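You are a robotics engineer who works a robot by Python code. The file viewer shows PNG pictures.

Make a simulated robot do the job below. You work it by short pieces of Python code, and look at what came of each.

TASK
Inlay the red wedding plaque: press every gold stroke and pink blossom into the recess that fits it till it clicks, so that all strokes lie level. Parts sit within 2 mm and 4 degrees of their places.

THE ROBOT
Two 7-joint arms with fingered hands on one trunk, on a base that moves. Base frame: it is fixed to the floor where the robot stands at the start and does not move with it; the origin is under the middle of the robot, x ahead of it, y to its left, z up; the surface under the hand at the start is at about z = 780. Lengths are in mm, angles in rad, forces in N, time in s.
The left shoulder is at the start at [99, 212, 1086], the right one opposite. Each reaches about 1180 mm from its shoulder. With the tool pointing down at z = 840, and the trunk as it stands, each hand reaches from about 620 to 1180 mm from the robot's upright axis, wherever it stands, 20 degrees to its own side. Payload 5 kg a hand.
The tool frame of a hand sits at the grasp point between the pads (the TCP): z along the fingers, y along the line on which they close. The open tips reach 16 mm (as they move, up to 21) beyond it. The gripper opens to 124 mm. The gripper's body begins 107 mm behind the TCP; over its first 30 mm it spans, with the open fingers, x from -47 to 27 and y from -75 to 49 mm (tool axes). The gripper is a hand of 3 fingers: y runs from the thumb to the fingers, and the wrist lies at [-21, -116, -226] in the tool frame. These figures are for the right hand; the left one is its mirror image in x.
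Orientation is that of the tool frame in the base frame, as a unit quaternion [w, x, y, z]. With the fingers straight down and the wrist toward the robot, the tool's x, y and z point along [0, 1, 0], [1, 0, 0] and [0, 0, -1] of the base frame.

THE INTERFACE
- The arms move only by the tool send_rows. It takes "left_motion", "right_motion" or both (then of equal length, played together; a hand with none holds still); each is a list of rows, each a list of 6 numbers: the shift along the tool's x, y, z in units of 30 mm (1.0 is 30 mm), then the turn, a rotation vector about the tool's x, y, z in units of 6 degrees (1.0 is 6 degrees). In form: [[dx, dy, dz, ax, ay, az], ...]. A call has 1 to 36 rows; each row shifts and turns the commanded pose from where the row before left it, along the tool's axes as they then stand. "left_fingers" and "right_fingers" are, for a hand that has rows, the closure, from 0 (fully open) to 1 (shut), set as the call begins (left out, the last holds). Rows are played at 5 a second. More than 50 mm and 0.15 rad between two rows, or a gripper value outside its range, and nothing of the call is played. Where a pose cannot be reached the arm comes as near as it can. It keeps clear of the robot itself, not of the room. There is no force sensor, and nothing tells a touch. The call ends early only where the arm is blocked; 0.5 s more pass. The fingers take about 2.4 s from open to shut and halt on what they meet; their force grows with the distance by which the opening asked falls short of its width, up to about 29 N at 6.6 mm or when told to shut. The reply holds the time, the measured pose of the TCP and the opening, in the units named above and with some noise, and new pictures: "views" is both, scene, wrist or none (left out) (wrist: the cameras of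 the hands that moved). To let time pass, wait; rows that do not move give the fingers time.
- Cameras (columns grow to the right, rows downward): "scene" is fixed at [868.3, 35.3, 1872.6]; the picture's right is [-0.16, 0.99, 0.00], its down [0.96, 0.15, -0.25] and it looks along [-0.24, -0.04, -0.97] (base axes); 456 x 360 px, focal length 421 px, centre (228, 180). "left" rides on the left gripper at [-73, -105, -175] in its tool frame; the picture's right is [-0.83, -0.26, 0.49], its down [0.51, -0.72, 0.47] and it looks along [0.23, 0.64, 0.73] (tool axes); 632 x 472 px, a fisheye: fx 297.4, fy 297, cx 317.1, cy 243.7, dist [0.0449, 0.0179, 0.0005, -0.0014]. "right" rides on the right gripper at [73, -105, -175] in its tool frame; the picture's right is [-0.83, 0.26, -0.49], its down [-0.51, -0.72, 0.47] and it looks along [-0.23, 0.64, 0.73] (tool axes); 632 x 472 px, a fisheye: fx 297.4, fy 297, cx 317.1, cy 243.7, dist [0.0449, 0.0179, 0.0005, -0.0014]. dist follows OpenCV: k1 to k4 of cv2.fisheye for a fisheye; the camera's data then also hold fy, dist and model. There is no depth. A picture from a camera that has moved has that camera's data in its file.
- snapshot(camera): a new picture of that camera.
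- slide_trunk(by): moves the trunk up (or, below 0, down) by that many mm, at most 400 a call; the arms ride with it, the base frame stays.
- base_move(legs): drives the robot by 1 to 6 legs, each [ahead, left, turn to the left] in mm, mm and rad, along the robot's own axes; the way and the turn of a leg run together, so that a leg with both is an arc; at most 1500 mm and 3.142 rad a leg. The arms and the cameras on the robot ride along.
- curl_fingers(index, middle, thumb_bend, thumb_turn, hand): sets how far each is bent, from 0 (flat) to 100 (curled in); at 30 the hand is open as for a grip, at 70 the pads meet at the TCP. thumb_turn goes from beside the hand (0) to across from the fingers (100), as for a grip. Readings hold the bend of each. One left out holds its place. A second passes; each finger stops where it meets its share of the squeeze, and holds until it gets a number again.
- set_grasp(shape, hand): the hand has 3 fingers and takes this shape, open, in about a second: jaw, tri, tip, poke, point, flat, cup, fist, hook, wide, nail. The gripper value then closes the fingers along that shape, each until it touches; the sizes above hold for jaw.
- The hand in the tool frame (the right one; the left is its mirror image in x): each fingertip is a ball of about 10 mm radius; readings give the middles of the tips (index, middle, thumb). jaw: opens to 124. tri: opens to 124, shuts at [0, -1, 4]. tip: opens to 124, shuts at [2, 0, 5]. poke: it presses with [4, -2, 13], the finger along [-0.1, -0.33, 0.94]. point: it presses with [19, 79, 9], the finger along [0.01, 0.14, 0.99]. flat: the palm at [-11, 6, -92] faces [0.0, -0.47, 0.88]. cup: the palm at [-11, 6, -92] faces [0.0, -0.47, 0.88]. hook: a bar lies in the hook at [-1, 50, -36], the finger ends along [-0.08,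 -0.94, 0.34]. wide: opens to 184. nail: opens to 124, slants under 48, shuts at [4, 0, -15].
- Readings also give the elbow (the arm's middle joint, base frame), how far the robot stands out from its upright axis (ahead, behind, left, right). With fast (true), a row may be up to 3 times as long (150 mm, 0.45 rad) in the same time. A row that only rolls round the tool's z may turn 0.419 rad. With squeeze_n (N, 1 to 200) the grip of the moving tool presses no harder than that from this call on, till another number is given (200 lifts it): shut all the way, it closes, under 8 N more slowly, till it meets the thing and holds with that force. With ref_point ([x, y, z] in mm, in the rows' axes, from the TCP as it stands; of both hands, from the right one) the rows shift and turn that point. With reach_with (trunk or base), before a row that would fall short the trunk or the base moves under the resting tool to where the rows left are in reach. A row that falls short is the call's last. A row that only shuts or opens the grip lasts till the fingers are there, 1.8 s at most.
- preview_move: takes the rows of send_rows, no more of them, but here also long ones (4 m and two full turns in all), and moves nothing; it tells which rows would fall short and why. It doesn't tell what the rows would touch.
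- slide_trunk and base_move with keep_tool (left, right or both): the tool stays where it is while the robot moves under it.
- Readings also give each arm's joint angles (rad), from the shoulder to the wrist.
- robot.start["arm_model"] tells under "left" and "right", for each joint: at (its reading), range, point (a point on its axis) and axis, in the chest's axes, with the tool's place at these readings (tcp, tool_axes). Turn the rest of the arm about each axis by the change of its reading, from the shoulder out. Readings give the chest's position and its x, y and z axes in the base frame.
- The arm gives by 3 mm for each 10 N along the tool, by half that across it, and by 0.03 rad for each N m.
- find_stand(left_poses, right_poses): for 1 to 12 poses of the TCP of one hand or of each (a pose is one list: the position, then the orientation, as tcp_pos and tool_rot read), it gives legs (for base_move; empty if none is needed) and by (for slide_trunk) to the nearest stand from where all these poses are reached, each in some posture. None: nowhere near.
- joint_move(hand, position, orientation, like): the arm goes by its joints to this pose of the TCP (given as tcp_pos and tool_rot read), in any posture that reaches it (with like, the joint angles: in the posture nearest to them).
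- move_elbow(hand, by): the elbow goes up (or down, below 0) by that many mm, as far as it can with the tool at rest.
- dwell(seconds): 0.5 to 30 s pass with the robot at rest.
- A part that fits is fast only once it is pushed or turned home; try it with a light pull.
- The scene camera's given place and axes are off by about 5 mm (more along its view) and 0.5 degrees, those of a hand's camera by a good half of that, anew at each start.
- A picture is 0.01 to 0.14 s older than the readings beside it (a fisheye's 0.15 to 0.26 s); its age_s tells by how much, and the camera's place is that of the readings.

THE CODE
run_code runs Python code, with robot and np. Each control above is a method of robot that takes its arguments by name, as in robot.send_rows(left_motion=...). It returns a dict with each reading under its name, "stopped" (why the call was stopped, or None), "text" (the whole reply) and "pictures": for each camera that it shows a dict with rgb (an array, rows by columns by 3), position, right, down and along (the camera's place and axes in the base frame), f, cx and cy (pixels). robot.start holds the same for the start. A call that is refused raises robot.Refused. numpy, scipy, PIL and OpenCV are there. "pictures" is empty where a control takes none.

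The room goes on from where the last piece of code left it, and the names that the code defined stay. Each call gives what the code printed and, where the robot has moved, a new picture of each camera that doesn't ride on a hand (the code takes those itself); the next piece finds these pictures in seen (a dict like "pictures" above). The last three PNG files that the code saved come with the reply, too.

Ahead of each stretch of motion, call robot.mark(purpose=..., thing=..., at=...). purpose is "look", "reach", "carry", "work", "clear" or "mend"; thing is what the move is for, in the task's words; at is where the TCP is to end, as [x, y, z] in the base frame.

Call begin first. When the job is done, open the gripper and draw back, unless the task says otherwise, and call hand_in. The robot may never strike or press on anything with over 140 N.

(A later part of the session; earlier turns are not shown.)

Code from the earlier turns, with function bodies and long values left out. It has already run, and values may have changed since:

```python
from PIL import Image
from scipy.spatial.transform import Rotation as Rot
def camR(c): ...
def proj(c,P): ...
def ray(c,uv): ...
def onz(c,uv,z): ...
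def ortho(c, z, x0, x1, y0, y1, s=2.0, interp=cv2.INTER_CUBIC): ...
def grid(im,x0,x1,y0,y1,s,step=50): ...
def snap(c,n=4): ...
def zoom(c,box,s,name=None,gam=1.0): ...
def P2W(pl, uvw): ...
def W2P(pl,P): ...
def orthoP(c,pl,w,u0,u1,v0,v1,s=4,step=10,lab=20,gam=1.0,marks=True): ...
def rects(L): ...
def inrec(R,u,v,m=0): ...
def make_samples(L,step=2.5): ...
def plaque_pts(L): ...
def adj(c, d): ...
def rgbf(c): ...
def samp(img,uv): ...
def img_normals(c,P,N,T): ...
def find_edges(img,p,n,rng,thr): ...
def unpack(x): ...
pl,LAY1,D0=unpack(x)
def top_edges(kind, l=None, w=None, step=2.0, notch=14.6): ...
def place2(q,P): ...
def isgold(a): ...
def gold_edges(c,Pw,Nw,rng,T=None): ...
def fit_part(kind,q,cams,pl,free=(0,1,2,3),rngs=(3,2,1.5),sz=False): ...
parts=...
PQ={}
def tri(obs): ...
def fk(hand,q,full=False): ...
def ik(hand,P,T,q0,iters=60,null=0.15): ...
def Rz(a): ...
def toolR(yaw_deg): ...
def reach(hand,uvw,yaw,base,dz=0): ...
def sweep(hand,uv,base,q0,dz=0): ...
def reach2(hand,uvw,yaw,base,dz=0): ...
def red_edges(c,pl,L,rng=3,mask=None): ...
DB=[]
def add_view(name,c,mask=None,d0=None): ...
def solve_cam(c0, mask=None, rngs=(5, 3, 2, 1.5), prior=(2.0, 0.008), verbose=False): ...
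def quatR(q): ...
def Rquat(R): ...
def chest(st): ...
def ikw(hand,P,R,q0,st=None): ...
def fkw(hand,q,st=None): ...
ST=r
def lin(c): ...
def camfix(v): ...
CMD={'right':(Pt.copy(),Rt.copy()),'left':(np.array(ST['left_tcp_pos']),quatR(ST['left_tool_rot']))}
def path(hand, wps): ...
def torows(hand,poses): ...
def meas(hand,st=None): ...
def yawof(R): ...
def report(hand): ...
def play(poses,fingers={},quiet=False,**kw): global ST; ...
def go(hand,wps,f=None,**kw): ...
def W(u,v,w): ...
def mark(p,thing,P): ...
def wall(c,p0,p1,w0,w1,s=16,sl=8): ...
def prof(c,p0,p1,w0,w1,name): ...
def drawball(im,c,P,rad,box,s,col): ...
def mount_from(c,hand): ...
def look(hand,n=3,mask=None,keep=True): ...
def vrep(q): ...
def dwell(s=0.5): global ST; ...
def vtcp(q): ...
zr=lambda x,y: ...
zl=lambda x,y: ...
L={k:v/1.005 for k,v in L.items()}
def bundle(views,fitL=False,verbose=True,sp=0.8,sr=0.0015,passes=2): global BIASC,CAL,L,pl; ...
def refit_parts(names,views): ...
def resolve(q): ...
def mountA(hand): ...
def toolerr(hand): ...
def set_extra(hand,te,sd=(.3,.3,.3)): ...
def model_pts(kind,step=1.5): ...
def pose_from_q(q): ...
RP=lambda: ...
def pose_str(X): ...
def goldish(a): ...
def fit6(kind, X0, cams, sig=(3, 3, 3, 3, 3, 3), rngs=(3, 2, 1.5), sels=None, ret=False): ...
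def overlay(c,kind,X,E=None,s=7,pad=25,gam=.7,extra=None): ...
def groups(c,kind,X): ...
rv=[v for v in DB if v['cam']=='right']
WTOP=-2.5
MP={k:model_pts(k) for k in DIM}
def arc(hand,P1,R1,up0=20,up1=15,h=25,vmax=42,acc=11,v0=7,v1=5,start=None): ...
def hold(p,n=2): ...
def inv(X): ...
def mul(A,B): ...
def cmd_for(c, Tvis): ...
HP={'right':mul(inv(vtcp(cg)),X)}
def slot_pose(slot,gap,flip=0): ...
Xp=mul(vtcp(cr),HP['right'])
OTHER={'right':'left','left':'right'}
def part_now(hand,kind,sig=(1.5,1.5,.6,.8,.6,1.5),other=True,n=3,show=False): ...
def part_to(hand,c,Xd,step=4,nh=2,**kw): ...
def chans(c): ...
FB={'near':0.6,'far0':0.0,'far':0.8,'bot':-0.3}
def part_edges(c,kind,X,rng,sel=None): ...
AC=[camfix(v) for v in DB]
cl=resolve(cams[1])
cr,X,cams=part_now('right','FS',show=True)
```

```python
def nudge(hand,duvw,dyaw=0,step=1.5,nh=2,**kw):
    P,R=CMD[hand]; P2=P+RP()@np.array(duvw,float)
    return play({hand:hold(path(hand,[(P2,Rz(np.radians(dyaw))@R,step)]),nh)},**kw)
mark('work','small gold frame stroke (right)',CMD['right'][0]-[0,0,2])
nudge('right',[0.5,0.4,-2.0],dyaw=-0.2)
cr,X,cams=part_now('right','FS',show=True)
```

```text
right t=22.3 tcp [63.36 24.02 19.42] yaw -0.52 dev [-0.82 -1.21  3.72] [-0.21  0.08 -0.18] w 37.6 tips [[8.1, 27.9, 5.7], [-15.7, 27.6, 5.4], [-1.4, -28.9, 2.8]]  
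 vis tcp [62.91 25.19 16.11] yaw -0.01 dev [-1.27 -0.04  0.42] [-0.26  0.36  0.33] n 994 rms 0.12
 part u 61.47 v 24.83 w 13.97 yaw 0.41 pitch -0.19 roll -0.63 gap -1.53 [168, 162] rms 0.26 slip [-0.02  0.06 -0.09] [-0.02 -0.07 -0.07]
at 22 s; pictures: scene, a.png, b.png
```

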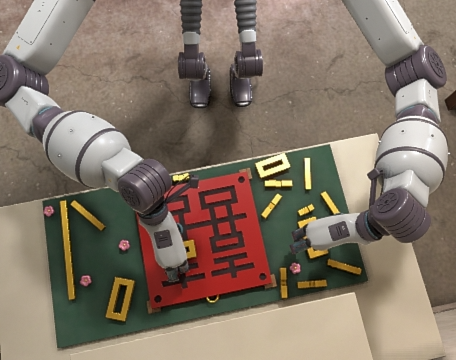

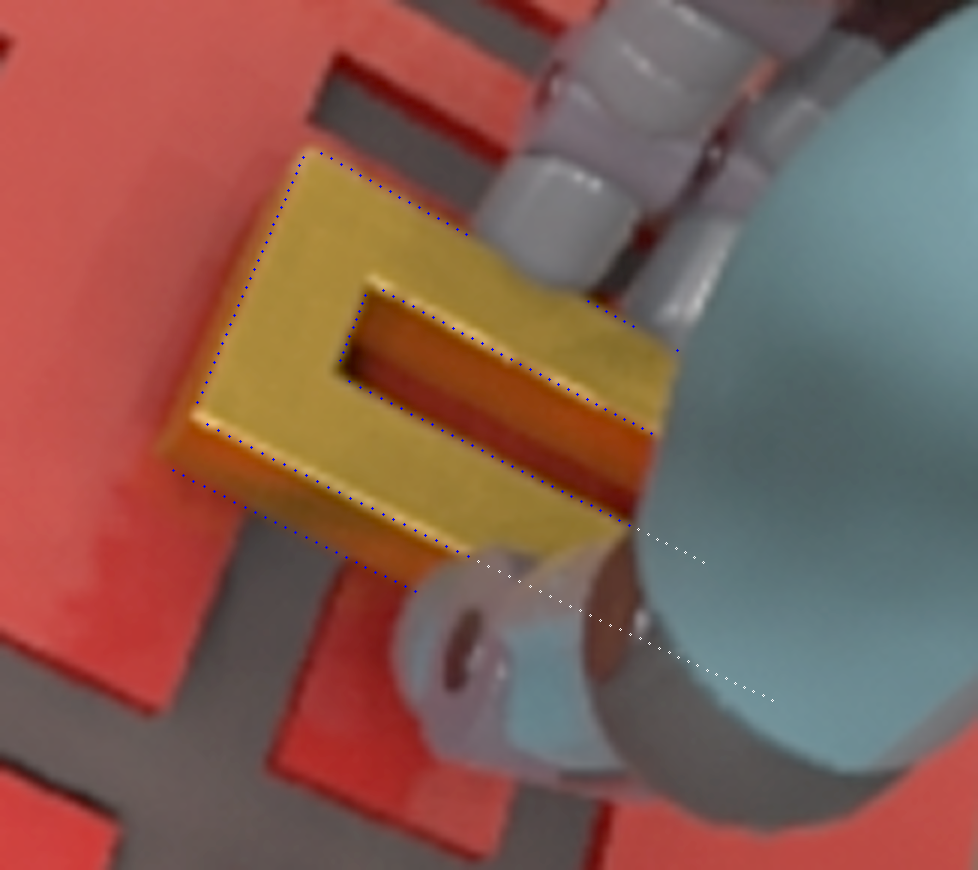

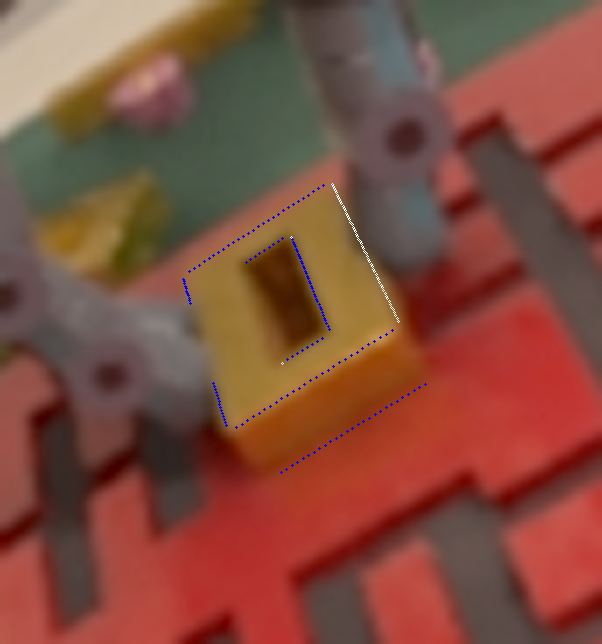

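```python
_pe2=part_edges
def part_edges(c,kind,X,rng,sel=None):
    e,n,ok,b,s=_pe2(c,kind,X,rng,sel); M=MP[kind]; Q=W2P(pl,X[0]+M['P']@X[1].T)
    onp=(np.abs(Q[:,0])<150)&(np.abs(Q[:,1])<146)
    ok&=~((M['typ']==1)&onp&(Q[:,2]<0.7))
    return e,n,ok,b,s
P,R=CMD['right']; z=np.array([0,0,1.])
mark('work','small gold frame stroke (right)',P+21*z)
play({'right':[(P+2.5*z,R),(P+2.7*z,R),(P+3*z,R),(P+8*z,R),(P+16*z,R),(P+21*z,R),(P+21*z,R)]},{'right':0.59})
cr=look('right'); vrep(cr); cl=look('left',3,keep=False)
for w0 in (13.5,11):
    X,inf=fit6('FS',pose_from_q([62,25.1,0,w0]),[cr,cl],(1,1,3,2,2,1)); print(pose_str(X),'gap %.2f'%(W2P(pl,X[0])[2]-WTOP-18),inf['n'],inf['rms'])
Image.fromarray(overlay(cr,'FS',X,inf['E'][0],s=6)).save('a.png'); Image.fromarray(overlay(cl,'FS',X,inf['E'][1],s=8)).save('b.png')
```

```text
right t=23.8 tcp [64.25 24.97 36.12] yaw -0.52 dev [ 0.07 -0.26 -0.58] [-0.25 -0.18 -0.18] w 50.1 tips [[7.5, 35.2, 5.6], [-16.0, 35.0, 4.4], [0.8, -35.8, 4.7]]  
 vis tcp [64.13 25.87 31.32] yaw -0.52 dev [-0.05  0.64 -5.38] [-0.22 -0.14 -0.18] n 1028 rms 0.12
u 62.21 v 25.18 w 10.60 yaw 0.19 pitch 0.32 roll -0.25 gap -4.90 [178, 164] 0.15832360906937237
u 62.21 v 25.19 w 10.59 yaw 0.19 pitch 0.32 roll -0.25 gap -4.91 [178, 164] 0.15784366986359166
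at 24 s; pictures: scene, a.png, b.png
```

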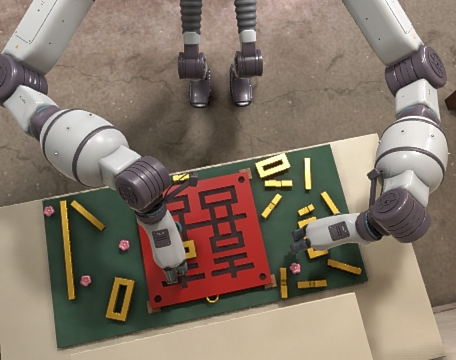

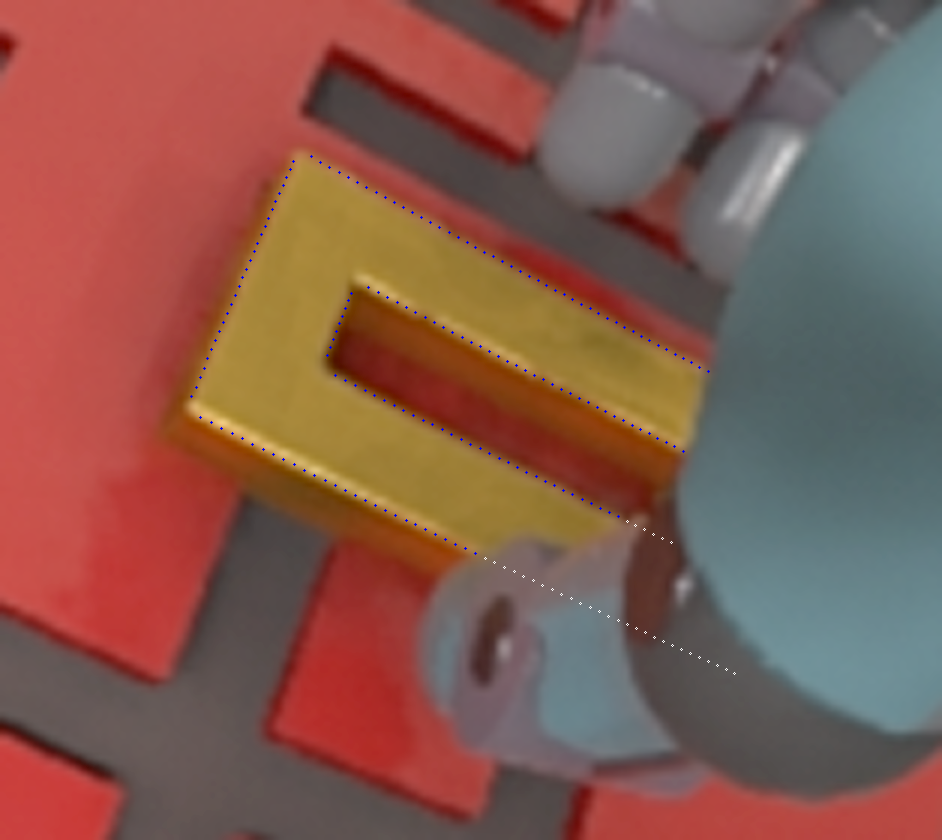

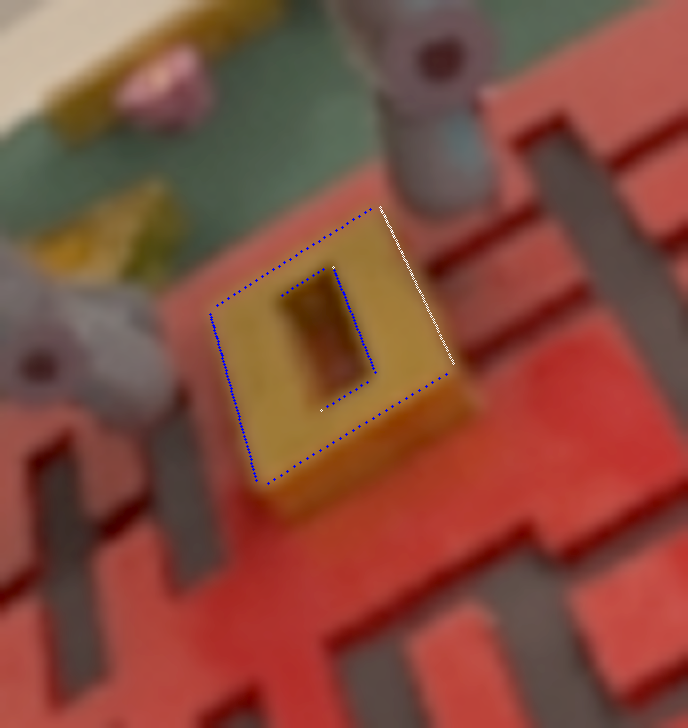

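```python
P,R=CMD['right']
Pp=W(62-2,25.1,18.5+2)
play({'right':[(P,R)]*3+path('right',[(Pp+14*z,R,4),(Pp,R,4)])+[(Pp,R)]*2},{'right':0.925},squeeze_n=200)
cr=look('right',keep=False); vrep(cr); cl=look('left',3,keep=False)
X,inf=fit6('FS',pose_from_q([62,25.1,0,10.5]),[cr,cl],(1,1,3,2,2,1)); print(pose_str(X),'gap %.2f'%(W2P(pl,X[0])[2]-WTOP-18),inf['n'],inf['rms'])
Image.fromarray(overlay(cr,'FS',X,inf['E'][0],s=6)).save('a.png'); Image.fromarray(overlay(cl,'FS',X,inf['E'][1],s=8,pad=40)).save('b.png')
print(ST['text'])
```

```text
right t=27.3 tcp [59.76 24.09 29.42] yaw -0.52 dev [-0.24 -1.01  8.92] [ 0.2   0.07 -0.18] w 8.4 tips [[7.6, 14.4, 4.6], [-15.8, 14.9, 5.7], [-0.1, -15.4, 3.9]]  
 vis tcp [58.92 24.76 26.45] yaw -0.46 dev [-1.08 -0.34  5.95] [-0.03 -0.02 -0.12] n 1026 rms 0.11
u 62.06 v 25.21 w 9.21 yaw 0.23 pitch 0.13 roll -0.33 gap -6.29 [112, 61] 0.14681444613493386
clock: 27.3
left_tcp_pos: [712.8, 237.7, 844.7]
left_tool_rot: [0.002, 0.975, 0.224, -0.001]
left_width: 60.2
left_shape: jaw
left_bend: [50.0, 50.0, 50.0, 100.0]
left_fingertips: [[-8.1, 40.2, 4.9], [15.6, 40.5, 4.4], [0.5, -41.9, 3.4]]
left_joint angles: [1.651, 0.665, -0.675, 1.443, 1.508, -1.532, -0.754]
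left_elbow: [279.7, 432.5, 904.3]
right_tcp_pos: [800.7, -88.3, 835.6]
right_tool_rot: [0.004, 0.574, 0.819, 0.013]
right_width: 8.4
right_shape: jaw
right_bend: [68.0, 67.0, 68.0, 100.0]
right_fingertips: [[7.6, 14.4, 4.6], [-15.8, 14.9, 5.7], [-0.1, -15.4, 3.9]]
right_joint angles: [1.819, 0.698, -1.107, 1.752, 0.843, -1.34, 0.799]
right_elbow: [487.3, -530.3, 952.6]
right joints allow a turn about the tool's z of: [2.443, -3.491]
trunk travel left (down, up): [-275.0, 288.0]
robot x, y, heading: [-65.1, -132.1, 0.193]
stands out: [924.0, 298.0, 585.0, 587.0]
chest position: [16.1, -119.4, 1097.2]
chest axes: [[0.7922, 0.1579, -0.5895], [-0.1956, 0.9807, -0.0001], [0.5781, 0.1154, 0.8078]]
at 27 s; pictures: scene, a.png, b.png
```

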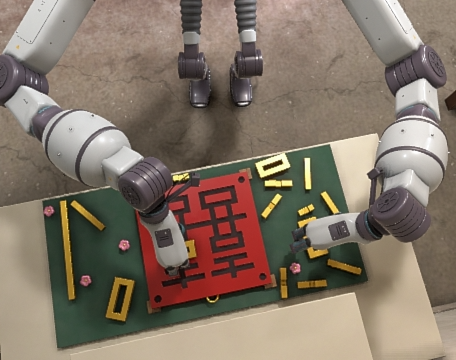

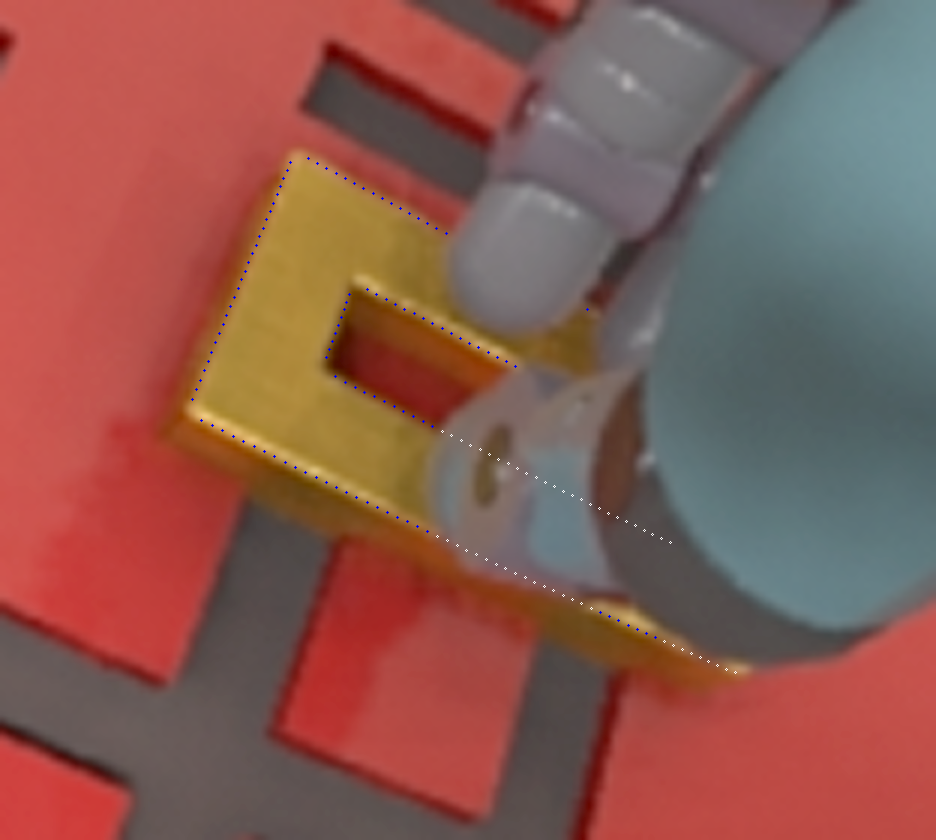

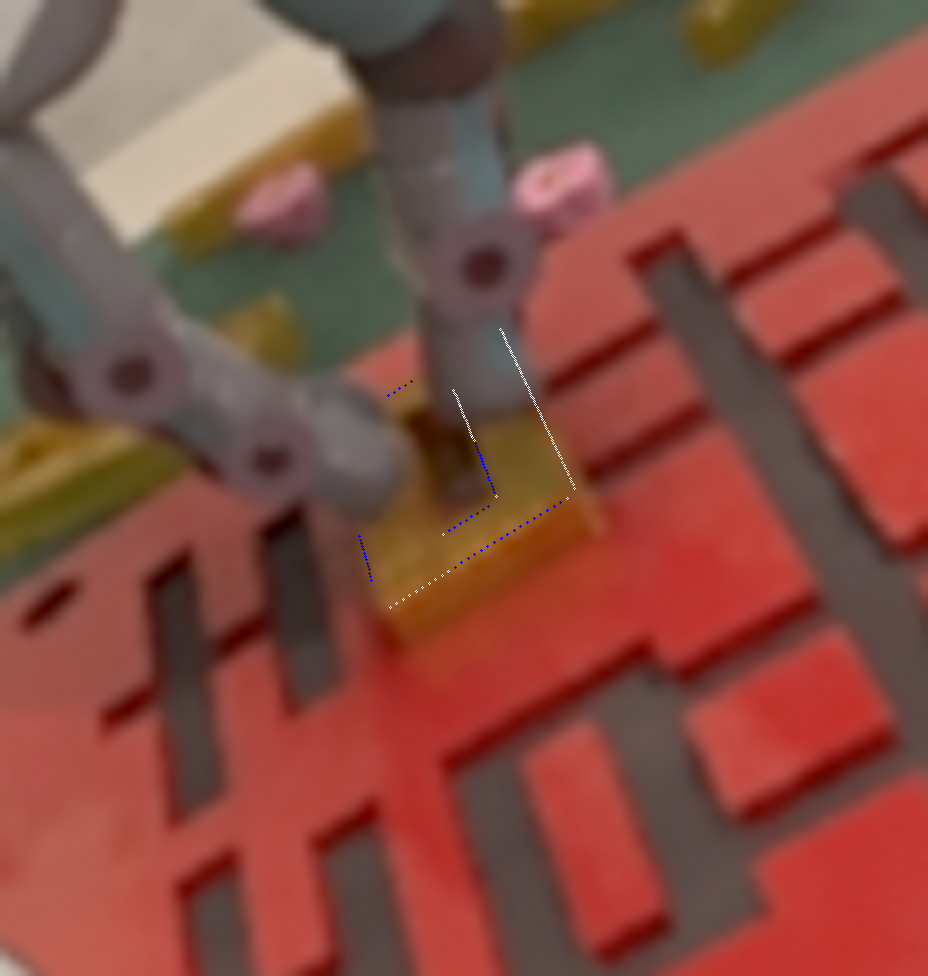

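```python
P,R=CMD['right']
mark('work','small gold frame stroke (right)',W(63,25,33))
play({'right':path('right',[(W(61,25.1,30),R,6)])+[(W(62,25.1,33),R)]},quiet=True)
play({'right':[(W(63,25.1,33),R)]*4},{'right':0.585})
cr=look('right'); vrep(cr); cl=look('left',3,keep=False)
X,inf=fit6('FS',pose_from_q([62,25.1,0,9.5]),[cr,cl],(1,1,3,2,2,1)); print(pose_str(X),'gap %.2f'%(W2P(pl,X[0])[2]-WTOP-18),inf['n'],inf['rms'])
Image.fromarray(overlay(cr,'FS',X,inf['E'][0],s=6)).save('a.png')
```

```text
right t=30.3 tcp [62.59 25.38 33.22] yaw -0.52 dev [-0.41  0.28  0.22] [-0.02 -0.06 -0.18] w 48.4 tips [[8.9, 34.8, 4.7], [-16.3, 35.2, 4.6], [0.3, -36.7, 4.4]]  
 vis tcp [61.86 25.63 30.9 ] yaw -0.46 dev [-1.14  0.53 -2.1 ] [-0.04 -0.05 -0.12] n 1028 rms 0.11
u 61.92 v 25.05 w 9.60 yaw 0.30 pitch 0.34 roll -0.29 gap -5.90 [172, 164] 0.14441599048889137
at 30 s; pictures: scene, a.png
```

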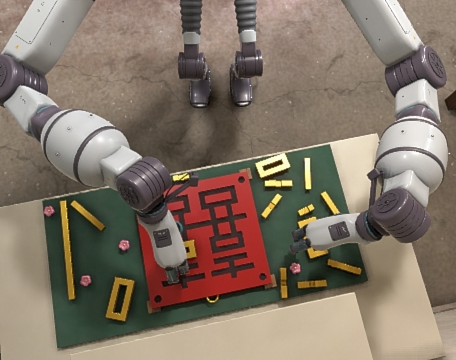

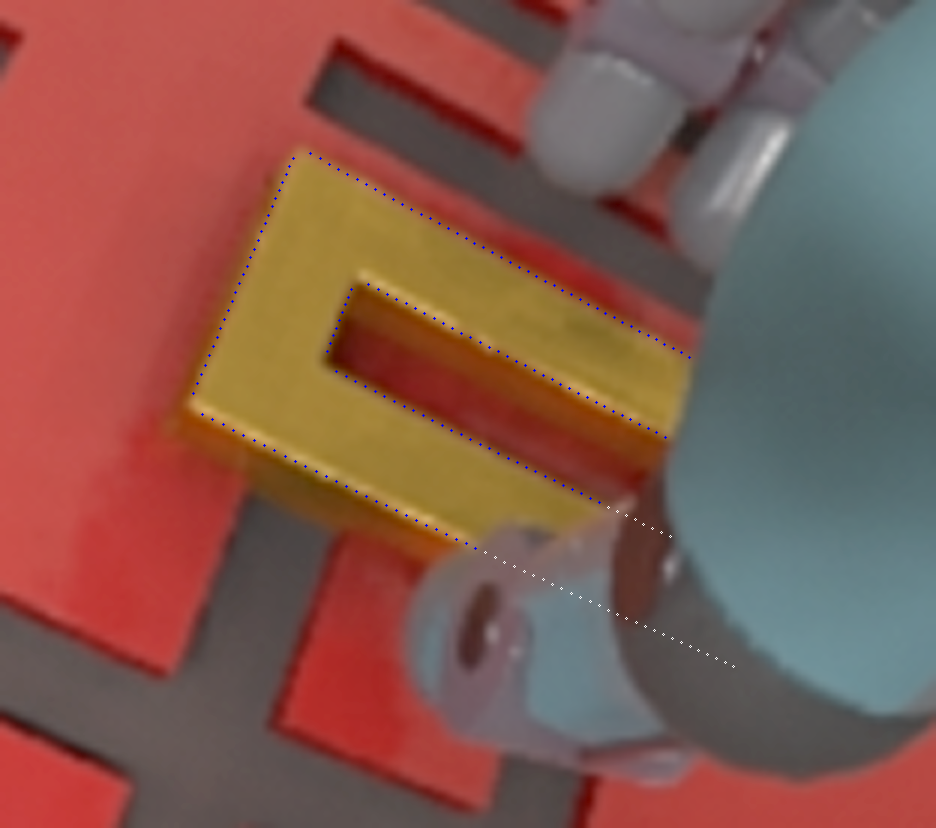

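```python
mark('work','small gold frame stroke (right), light pull',W(64,25,19))
Pq=W(64,25.2,19.2)
play({'right':hold(path('right',[(Pq,R,5)]),1)},quiet=True)
play({'right':[(Pq,R)]},{'right':1.0},squeeze_n=5)
c1=look('right',2,keep=False); vrep(c1)
nudge('right',[0,0,3.0],step=1.5,nh=2)
cr=look('right',3,keep=False); vrep(cr); cl=look('left',3,keep=False)
X,inf=fit6('FS',pose_from_q([62,25.1,0,10.5]),[cr,cl],(1,1,3,2,2,1)); print(pose_str(X),'gap %.2f'%(W2P(pl,X[0])[2]-WTOP-18),inf['n'],inf['rms'])
Image.fromarray(overlay(cr,'FS',X,inf['E'][0],s=6)).save('a.png');Image.fromarray(overlay(cl,'FS',X,inf['E'][1],s=8,pad=30)).save('b.png')
```

```text
right t=32.6 tcp [63.96 25.62 19.42] yaw -0.52 dev [-0.04  0.42  0.22] [-0.02 -0.06 -0.18] w 34.7 tips [[7.9, 27.2, 4.3], [-15.6, 28.6, 4.6], [0.3, -29.3, 4.5]]  
 vis tcp [63.69 25.35 17.09] yaw -0.47 dev [-0.31  0.15 -2.11] [-0.03 -0.07 -0.13] n 999 rms 0.11
right t=33.9 tcp [64.84 24.54 23.62] yaw -0.52 dev [ 0.84 -0.66  1.42] [ 0.14 -0.03 -0.18] w 32.4 tips [[8.0, 24.7, 5.3], [-17.0, 25.7, 4.0], [0.3, -25.0, 3.3]]  
 vis tcp [63.59 24.92 21.15] yaw -0.46 dev [-0.41 -0.28 -1.05] [ 0.02 -0.11 -0.12] n 1015 rms 0.11
u 62.02 v 25.22 w 9.31 yaw 0.24 pitch 0.13 roll -0.32 gap -6.19 [147, 131] 0.18537172351189907
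at 34 s; pictures: scene, a.png, b.png
```

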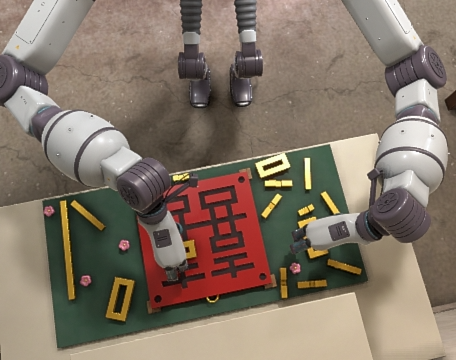

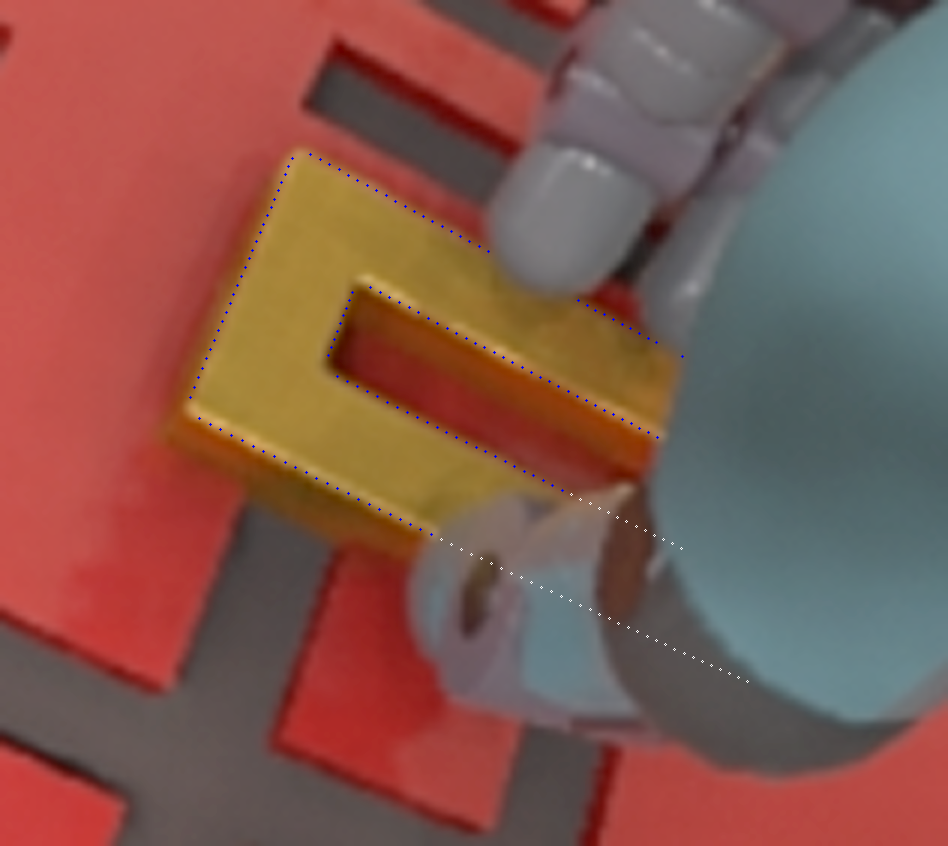

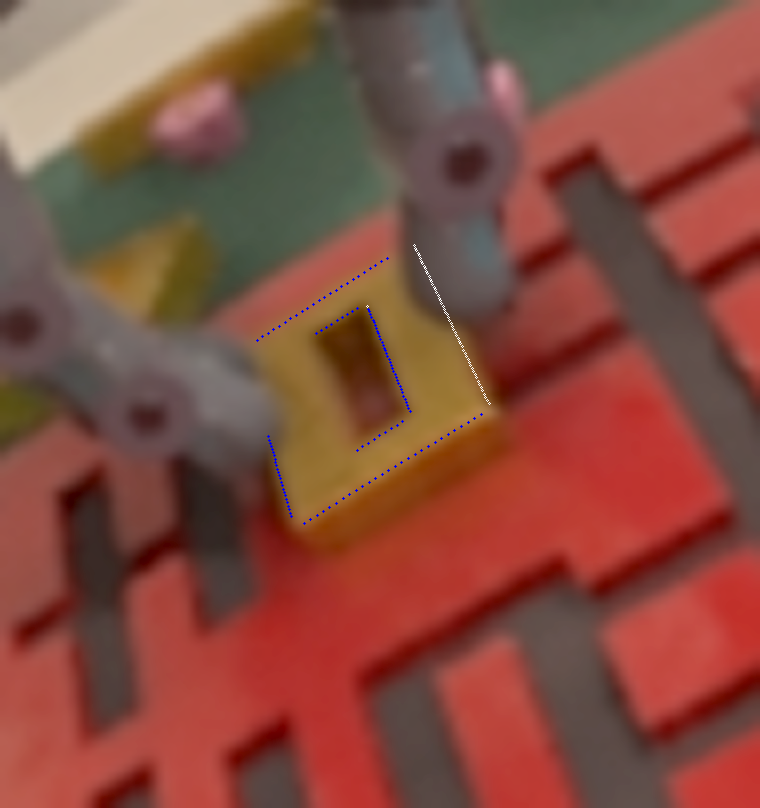

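```python
PLACED={'FSr':'FS'}
def grip_pose(hand,X,along=0.,ends=False,flip=False,w=0.4,side=0.):
    # seen-TCP pose for a grip on part pose X
    a=Rot.from_matrix(RP().T@X[1]).as_euler('ZYX',degrees=True)[0]+(90 if ends else 0)+(180 if flip else 0)
    P=X[0]+X[1]@[along,side,0]; P[2]=pl[2]+w; R=toolR(a)
    return P+R@[0,0.5,0],R
def part_flat(name,cams,sig=(3,3,.2,.01,.01,3),rngs=(3,2,1.5)):
    kind=parts[name][0]; q=PQ[name].copy(); q[3]=WTOP
    X,inf=fit6(kind,pose_from_q(q),cams,sig,rngs); p=W2P(pl,X[0]); e=Rot.from_matrix(RP().T@X[1]).as_euler('ZYX')
    PQ[name][:4]=[p[0],p[1],e[0],p[2]]; print(name,pose_str(X),inf['n'],'rms %.2f'%inf['rms']); return X,inf
XL,inf=part_flat('FL1',[cl]); TgL=grip_pose('left',XL,flip=True,w=-2.8); TcL=cmd_for(cl,TgL); print(W2P(pl,TgL[0]),yawof(TgL[1]))
XR=pose_from_q(PQ['FL2']); TgR=grip_pose('right',XR,w=27); TcR=cmd_for(c1,TgR); print(W2P(pl,TgR[0]),yawof(TgR[1]))
mark('reach','large gold frame strokes',TcL[0])
pr=[CMD['right']]+arc('right',*TcR,up0=16,up1=4,h=14); pL=path('left',[(TcL[0]+8*z,TcL[1],7),(TcL[0],TcL[1],2.7)])
n=max(len(pr),len(pL))+2
play({'right':hold(pr,n-len(pr)),'left':[CMD['left']]*(n-2-len(pL))+hold(pL,2)},{'right':0.5},squeeze_n=15)
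cl=look('left'); vrep(cl); cr=look('right'); vrep(cr)
Image.fromarray(np.hstack([cl['rgb'],cr['rgb']])).save('c.png')
P,R=vtcp(cl); box=np.array([250,220,400,400]); im=zoom(cl,box,6,gam=.6)
for tp in ST['left_fingertips']: drawball(im,cl,P+R@tp,10,box,6,(255,0,0))
Image.fromarray(im).save('b.png')
```

```text
FL1 u -277.67 v 57.72 w -2.58 yaw 95.12 pitch -0.00 roll 0.00 [219] rms 0.22
[-277.17   57.77   -2.8 ] -84.88030429794563
[221.03 107.3   27.  ] 67.67873861222438
right t=39.1 tcp [222.08 106.96  30.72] yaw 67.70 dev [ 0.7  -0.21  1.58] [-0.14 -0.17 -0.11] w 60.3 tips [[7.9, 40.8, 3.8], [-16.0, 41.3, 3.6], [0.6, -41.3, 2.7]]  
left t=39.1 tcp [-276.69   58.09    0.62] yaw -85.04 dev [ 0.81 -0.29  5.75] [-0.15 -0.11  0.03] w 62.3 tips [[-8.1, 40.2, 4.9], [15.9, 40.9, 4.7], [0.5, -41.9, 3.4]]  
 vis tcp [-278.     57.83    0.04] yaw -85.11 dev [-0.49 -0.55  5.17] [ 0.   -0.09 -0.04] n 1259 rms 0.13
 vis tcp [222.13 106.68  29.19] yaw 67.73 dev [ 0.74 -0.49  0.06] [-0.22 -0.34 -0.07] n 1186 rms 0.15
at 39 s; pictures: scene, c.png, b.png
```

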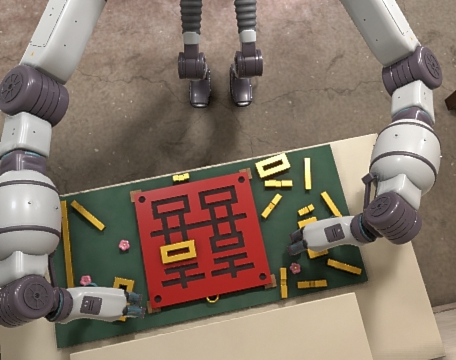

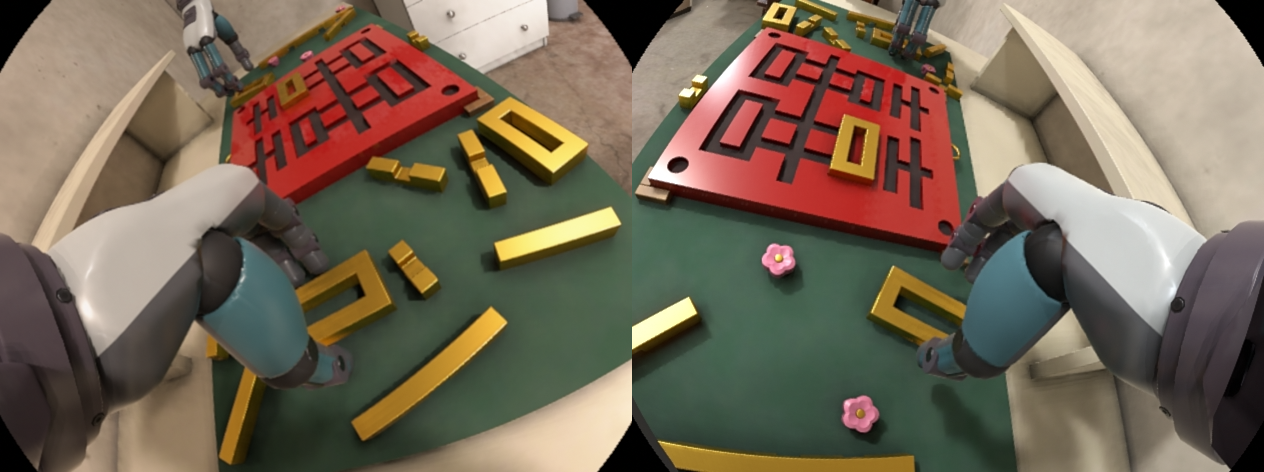

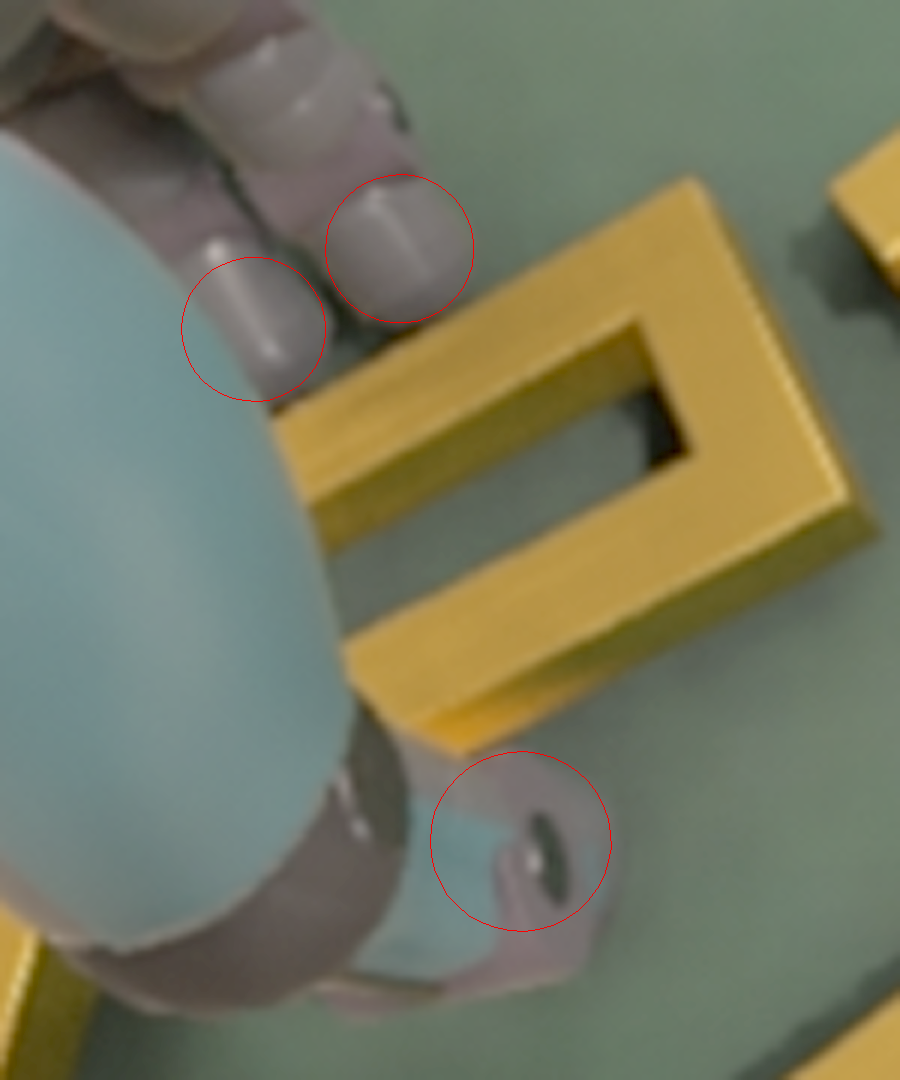

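```python
WT={'right':-1.6,'left':0.2}
def close_on(hand,name,sq=15,nrows=3):
    play({hand:[CMD[hand]]*nrows},{hand:1.0},squeeze_n=sq)
    c=look(hand,4); vrep(c)
    o=look(OTHER[hand],3,keep=False); cams=[c]+([o] if o['nfit']>200 else [])
    X,inf=part_flat(name,[c],sig=(3,3,.2,.3,.2,3),rngs=(4,3,2,1.5)); HP[hand]=mul(inv(vtcp(c)),X); print(' in hand',HP[hand][0])
    Image.fromarray(overlay(c,parts[name][0],X,inf['E'][0],s=6)).save('a.png')
    return c,X
nudge('left',[0.5,0,4.3],step=5,nh=0)
cl,X=close_on('left','FL1')
```

```text
left t=39.5 tcp [-275.59   57.03   -0.18] yaw -84.93 dev [ 1.42 -1.34  0.65] [-0.15 -0.11  0.14] w 61.4 tips [[-8.7, 40.3, 5.9], [15.9, 40.9, 4.7], [0.5, -41.9, 3.4]]  
left t=41.0 tcp [-275.59   57.03   -0.28] yaw -85.04 dev [ 1.42 -1.34  0.55] [-0.04 -0.08  0.03] w 42.5 tips [[-9.1, 30.2, 5.4], [14.8, 29.7, 5.3], [0.8, -34.1, 2.2]]  
 vis tcp [-277.2    57.94    0.56] yaw -85.13 dev [-0.19 -0.44  1.39] [ 0.07  0.06 -0.06] n 1245 rms 0.12
FL1 u -278.64 v 57.90 w -2.57 yaw 94.48 pitch -0.03 roll 0.28 [167] rms 0.31
 in hand [ 0.07 -1.42  3.14]
at 41 s; pictures: scene, a.png
```

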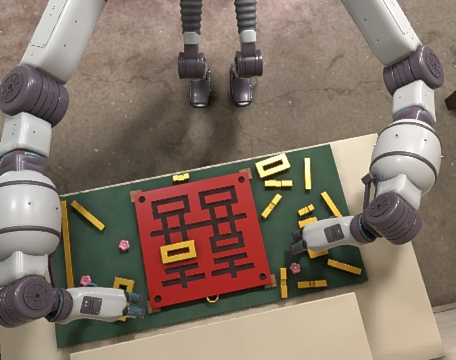

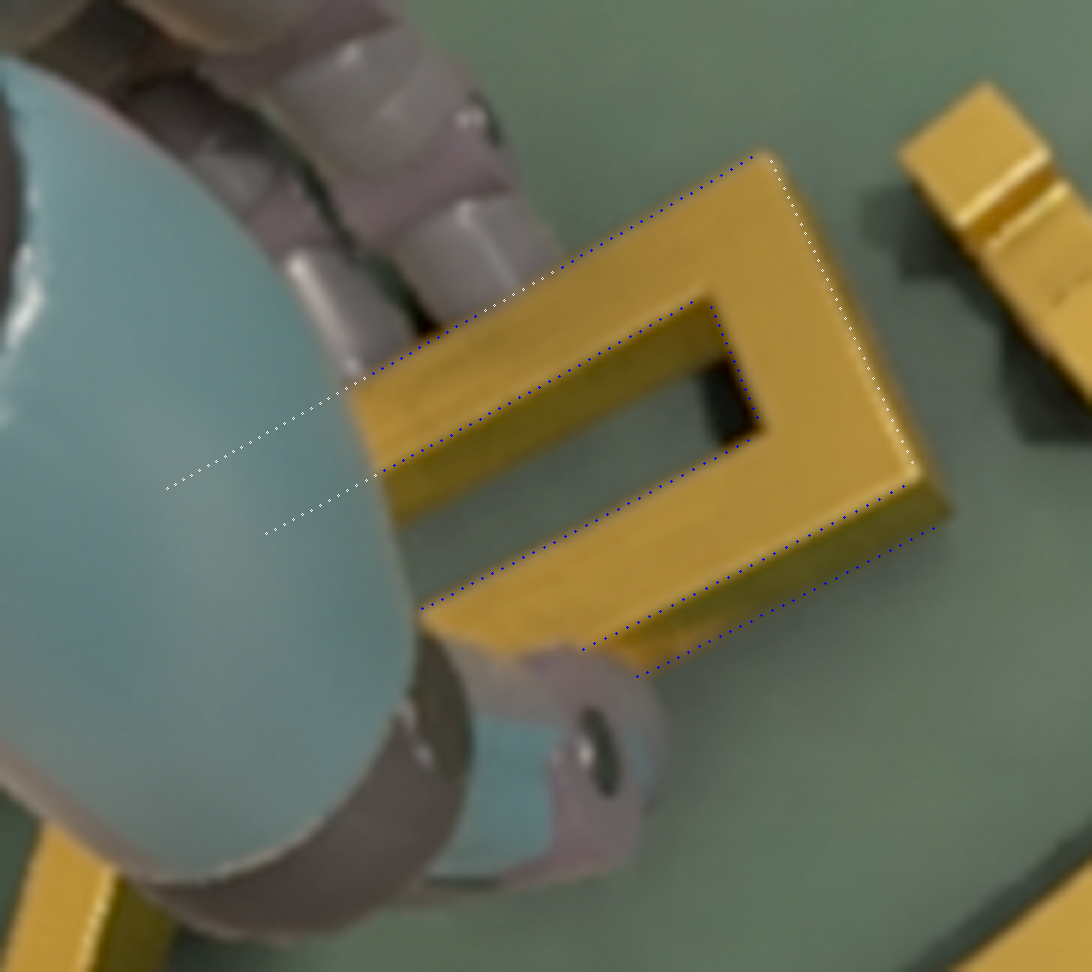

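```python
mark('mend','large gold frame stroke (left), grip higher',CMD['left'][0]+1.7*z)
P,R=CMD['left']
play({'left':[(P,R),(P,R),(P+1.7*z,R),(P+1.7*z,R)]},{'left':0.57},quiet=True)
cl,X=close_on('left','FL1',nrows=2)
for g in groups(cl,'FL',X): print('    ',g)
X2,inf=fit6('FL',X,[cl],(3,3,3,.01,.01,3)); print(pose_str(X2),inf['rms'])
for g in groups(cl,'FL',X2): print('    ',g)
e,n,ok=cl['E']; Pq=P2W(pl,plaque_pts(L)[0]); r=np.sum((proj(cl,Pq)-e)*n,1)
N=plaque_pts(L)[1]; K=plaque_pts(L)[2]
for cc,nm in ((cl,'left'),(cr,'right')):
  e,n,ok=cc['E']; r=np.sum((proj(cc,Pq)-e)*n,1); vd=cc['position']-Pq; vd/=np.linalg.norm(vd,axis=1,keepdims=True); face=-np.sum(vd*(N@RP().T),1)
  for kk in (0,2):
    print(nm,kk,[(round(a,1),round(float(np.median(r[m])),2),int(m.sum())) for a in np.arange(-1,1,.2) for m in [ok&(K==kk)&(face>a)&(face<=a+.2)] if m.sum()>5])
```

```text
left t=44.2 tcp [-276.11   57.65    2.32] yaw -85.17 dev [ 0.9  -0.72  1.45] [ 0.07 -0.06 -0.1 ] w 40.7 tips [[-8.0, 30.0, 4.9], [16.8, 30.0, 4.8], [-0.1, -33.5, 4.7]]  
 vis tcp [-277.29   57.82    1.7 ] yaw -85.13 dev [-0.28 -0.55  0.83] [ 0.1   0.06 -0.06] n 1247 rms 0.12
FL1 u -277.86 v 57.88 w -2.57 yaw 95.08 pitch -0.04 roll 0.26 [167] rms 0.29
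 in hand [ 0.08 -0.54  4.27]
     (0, [0, -1, -10], -0.44, -0.24, 33, 213)
     (0, [0, -1, 24], -0.56, -0.18, 31, 228)
     (0, [0, 1, -10], 0.51, 0.12, 32, 222)
     (0, [0, 1, 24], 0.39, 0.08, 29, 203)
     (0, [1, 0, -34], -0.18, 0.02, 13, 211)
     (1, [0, 1, 24], 0.37, -0.32, 30, 216)
u -277.55 v 58.02 w -3.14 yaw 95.01 pitch -0.04 roll 0.26 0.2676954722418406
     (0, [0, -1, -10], -0.44, -0.25, 33, 214)
     (0, [0, -1, 24], -0.56, -0.03, 31, 228)
     (0, [0, 1, -10], 0.51, 0.07, 32, 223)
     (0, [0, 1, 24], 0.39, 0.13, 30, 204)
     (0, [1, 0, -34], -0.18, 0.03, 13, 212)
     (1, [0, 1, 24], 0.37, -0.23, 29, 217)
left 0 [(np.float64(-1.0), 0.27, 178), (np.float64(-0.4), 0.3, 122), (np.float64(-0.2), 0.23, 225), (np.float64(-0.0), 0.28, 210), (np.float64(0.2), 0.25, 160), (np.float64(0.8), 0.24, 185)]
left 2 [(np.float64(-1.0), 0.21, 38), (np.float64(-0.4), 0.15, 60), (np.float64(0.6), 0.25, 33)]
right 0 [(np.float64(-1.0), 0.32, 93), (np.float64(-0.8), 0.18, 86), (np.float64(-0.4), 0.14, 125), (np.float64(-0.2), 0.15, 221), (np.float64(-0.0), 0.22, 179), (np.float64(0.2), 0.2, 151), (np.float64(0.6), 0.21, 69), (np.float64(0.8), 0.21, 107)]
right 2 [(np.float64(-1.0), 0.28, 39), (np.float64(-0.6), 0.22, 16), (np.float64(-0.4), 0.06, 22), (np.float64(0.4), 0.25, 33)]
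at 44 s; pictures: scene, a.png
```

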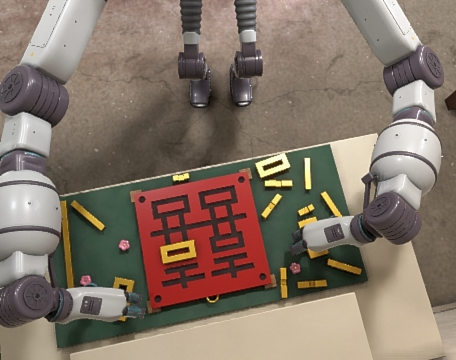

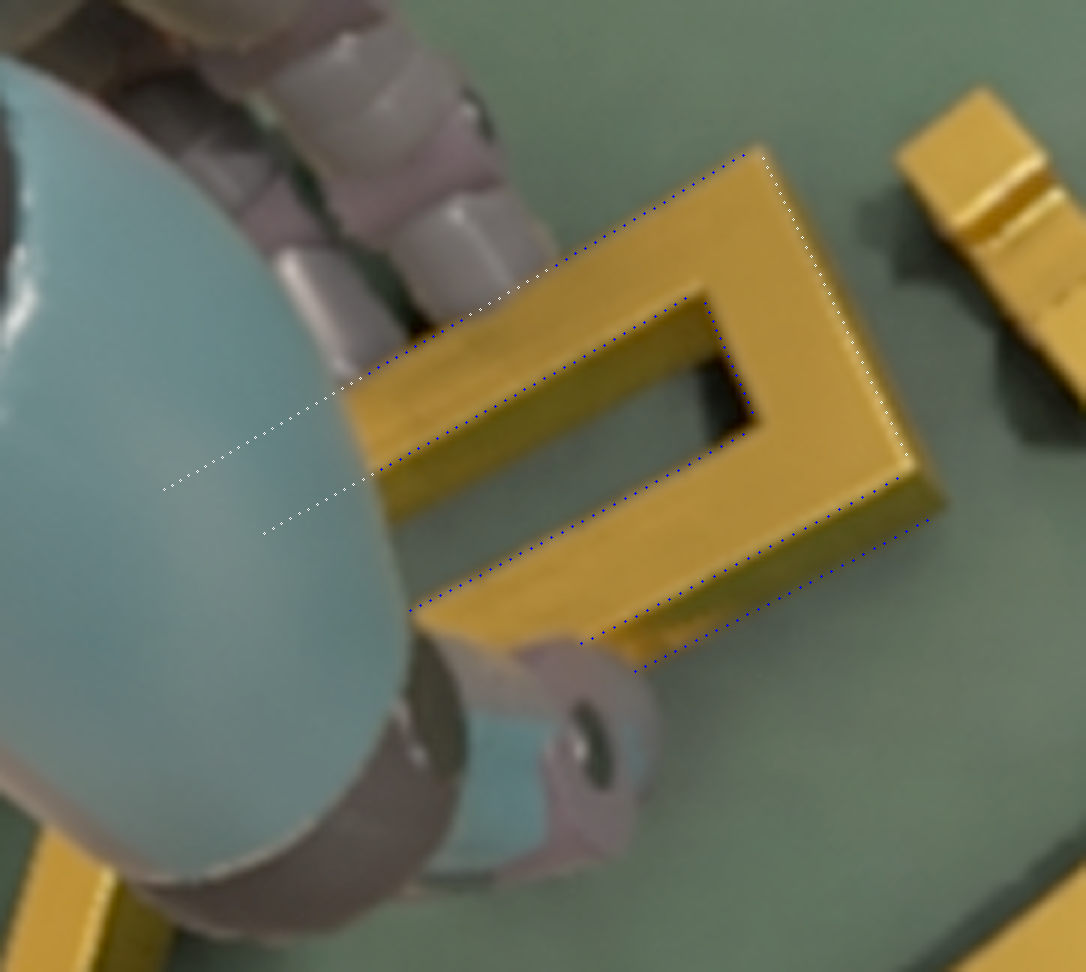

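```python
def part_edges(c,kind,X,rng,sel=None):
    M=MP[kind]; Pw=X[0]+M['P']@X[1].T; Nw=M['N']@X[1].T; Tw=M['T']@X[1].T; Fw=M['F']@X[1].T
    p,n,sc=img_normals(c,Pw,Nw,Tw); im=rgbf(c); vd=c['position']-Pw; vd/=np.linalg.norm(vd,axis=1,keepdims=True); face=np.sum(vd*Fw,1)
    e=p.copy(); ok=np.zeros(len(p),bool); t=M['typ']==0; b=~t&(face>0.25); near=t&(face>0.02); far=t&(face<=0.02); G,Y=chans(c)
    for m,img,thr in ((near,G,6),(far,Y,7),(b,Y,3.5)):
        if m.any(): e[m],ok[m],g=find_edges(img,p[m],n[m],rng,thr)
    a=samp(im,(e+2.4*n)[:,None])[:,0]; o=samp(im,(e-3*n)[:,None])[:,0]
    ok[t]&=goldish(a[t])
    grey=(np.abs(o[:,0]-o[:,1])<0.2*o[:,1]+3)&(o[:,2]>0.82*o[:,1])&(o[:,1]>60)&(o[:,0]>0.95*o[:,1])
    teal=(o[:,2]>1.15*o[:,0])&(o[:,2]>o[:,1])
    ok[t]&=~(grey|teal)[t]
    ok[far]&=~goldish(o[far])|(o[far,1]<0.75*a[far,1])
    ok[b]&=(a[b,2]<0.62*a[b,1])&(a[b,0]>0.9*a[b,1])
    h,w=im.shape[:2]; ok&=(e[:,0]>4)&(e[:,0]<w-5)&(e[:,1]>4)&(e[:,1]<h-5)
    if sel is not None: ok&=sel
    Q=W2P(pl,Pw); ok&=~(~t&(np.abs(Q[:,0])<150)&(np.abs(Q[:,1])<146)&(Q[:,2]<0.7))
    bias=np.where(t,np.where(face>0.02,np.maximum(0.55*face-.05,.1),-0.08+np.maximum(0,(-face-.45)*.8)),-0.3); sg=np.where(t,np.where(near&(face<.13),.4,.25),.5)
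    return e,n,ok,bias,sg
def best_flip(hand,slot,want):
    b=[abs((yawof(mul(slot_pose(slot,0,f),inv(HP[hand]))[1])-want+180)%360-180) for f in (0,180)]
    return (0,180)[int(np.argmin(b))]
def carry(hand,c,slot,flip,thing,gap=3.5,up0=26,up1=10,h=18,other=None,fo=None):
    Tc=cmd_for(c,mul(slot_pose(slot,gap,flip),inv(HP[hand]))); mark('carry',thing,Tc[0])
    p=arc(hand,*Tc,up0=up0,up1=up1,h=h); d={hand:hold(p,2)}
    if other is not None: d[OTHER[hand]]=hold(other,2)
    return play(d,{OTHER[hand]:fo})
X,inf=part_flat('FL1',[cl],sig=(3,3,.3,.3,.2,3)); HP['left']=mul(inv(vtcp(cl)),X)
fl=best_flip('left','FLl',0); print(fl)
carry('left',cl,'FLl',fl,'large gold frame stroke (left)',gap=4.5)
cl,X,cams=part_now('left','FL',sig=(2,2,.6,.8,.6,2),show=True)
```

```text
FL1 u -277.81 v 57.65 w -2.61 yaw 95.04 pitch -0.03 roll 0.19 [199] rms 0.15
180
left t=47.6 tcp [-61.32 -92.96  25.42] yaw -0.01 dev [ 0.53 -2.03  1.93] [-0.04 -0.13  0.1 ] w 40.5 tips [[-8.0, 30.0, 4.9], [16.8, 30.0, 4.8], [-0.1, -33.5, 4.7]]  
 vis tcp [-61.63 -91.59  24.72] yaw 0.08 dev [ 0.22 -0.66  1.24] [-0.24  0.05  0.19] n 793 rms 0.11
 part u -62.06 v -92.94 w 21.26 yaw 179.88 pitch 0.59 roll 0.81 gap 5.76 [206, 312] rms 0.31 slip [0.59 0.83 0.85] [ 0.7   0.27 -0.36]
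at 48 s; pictures: scene, a.png, b.png
```

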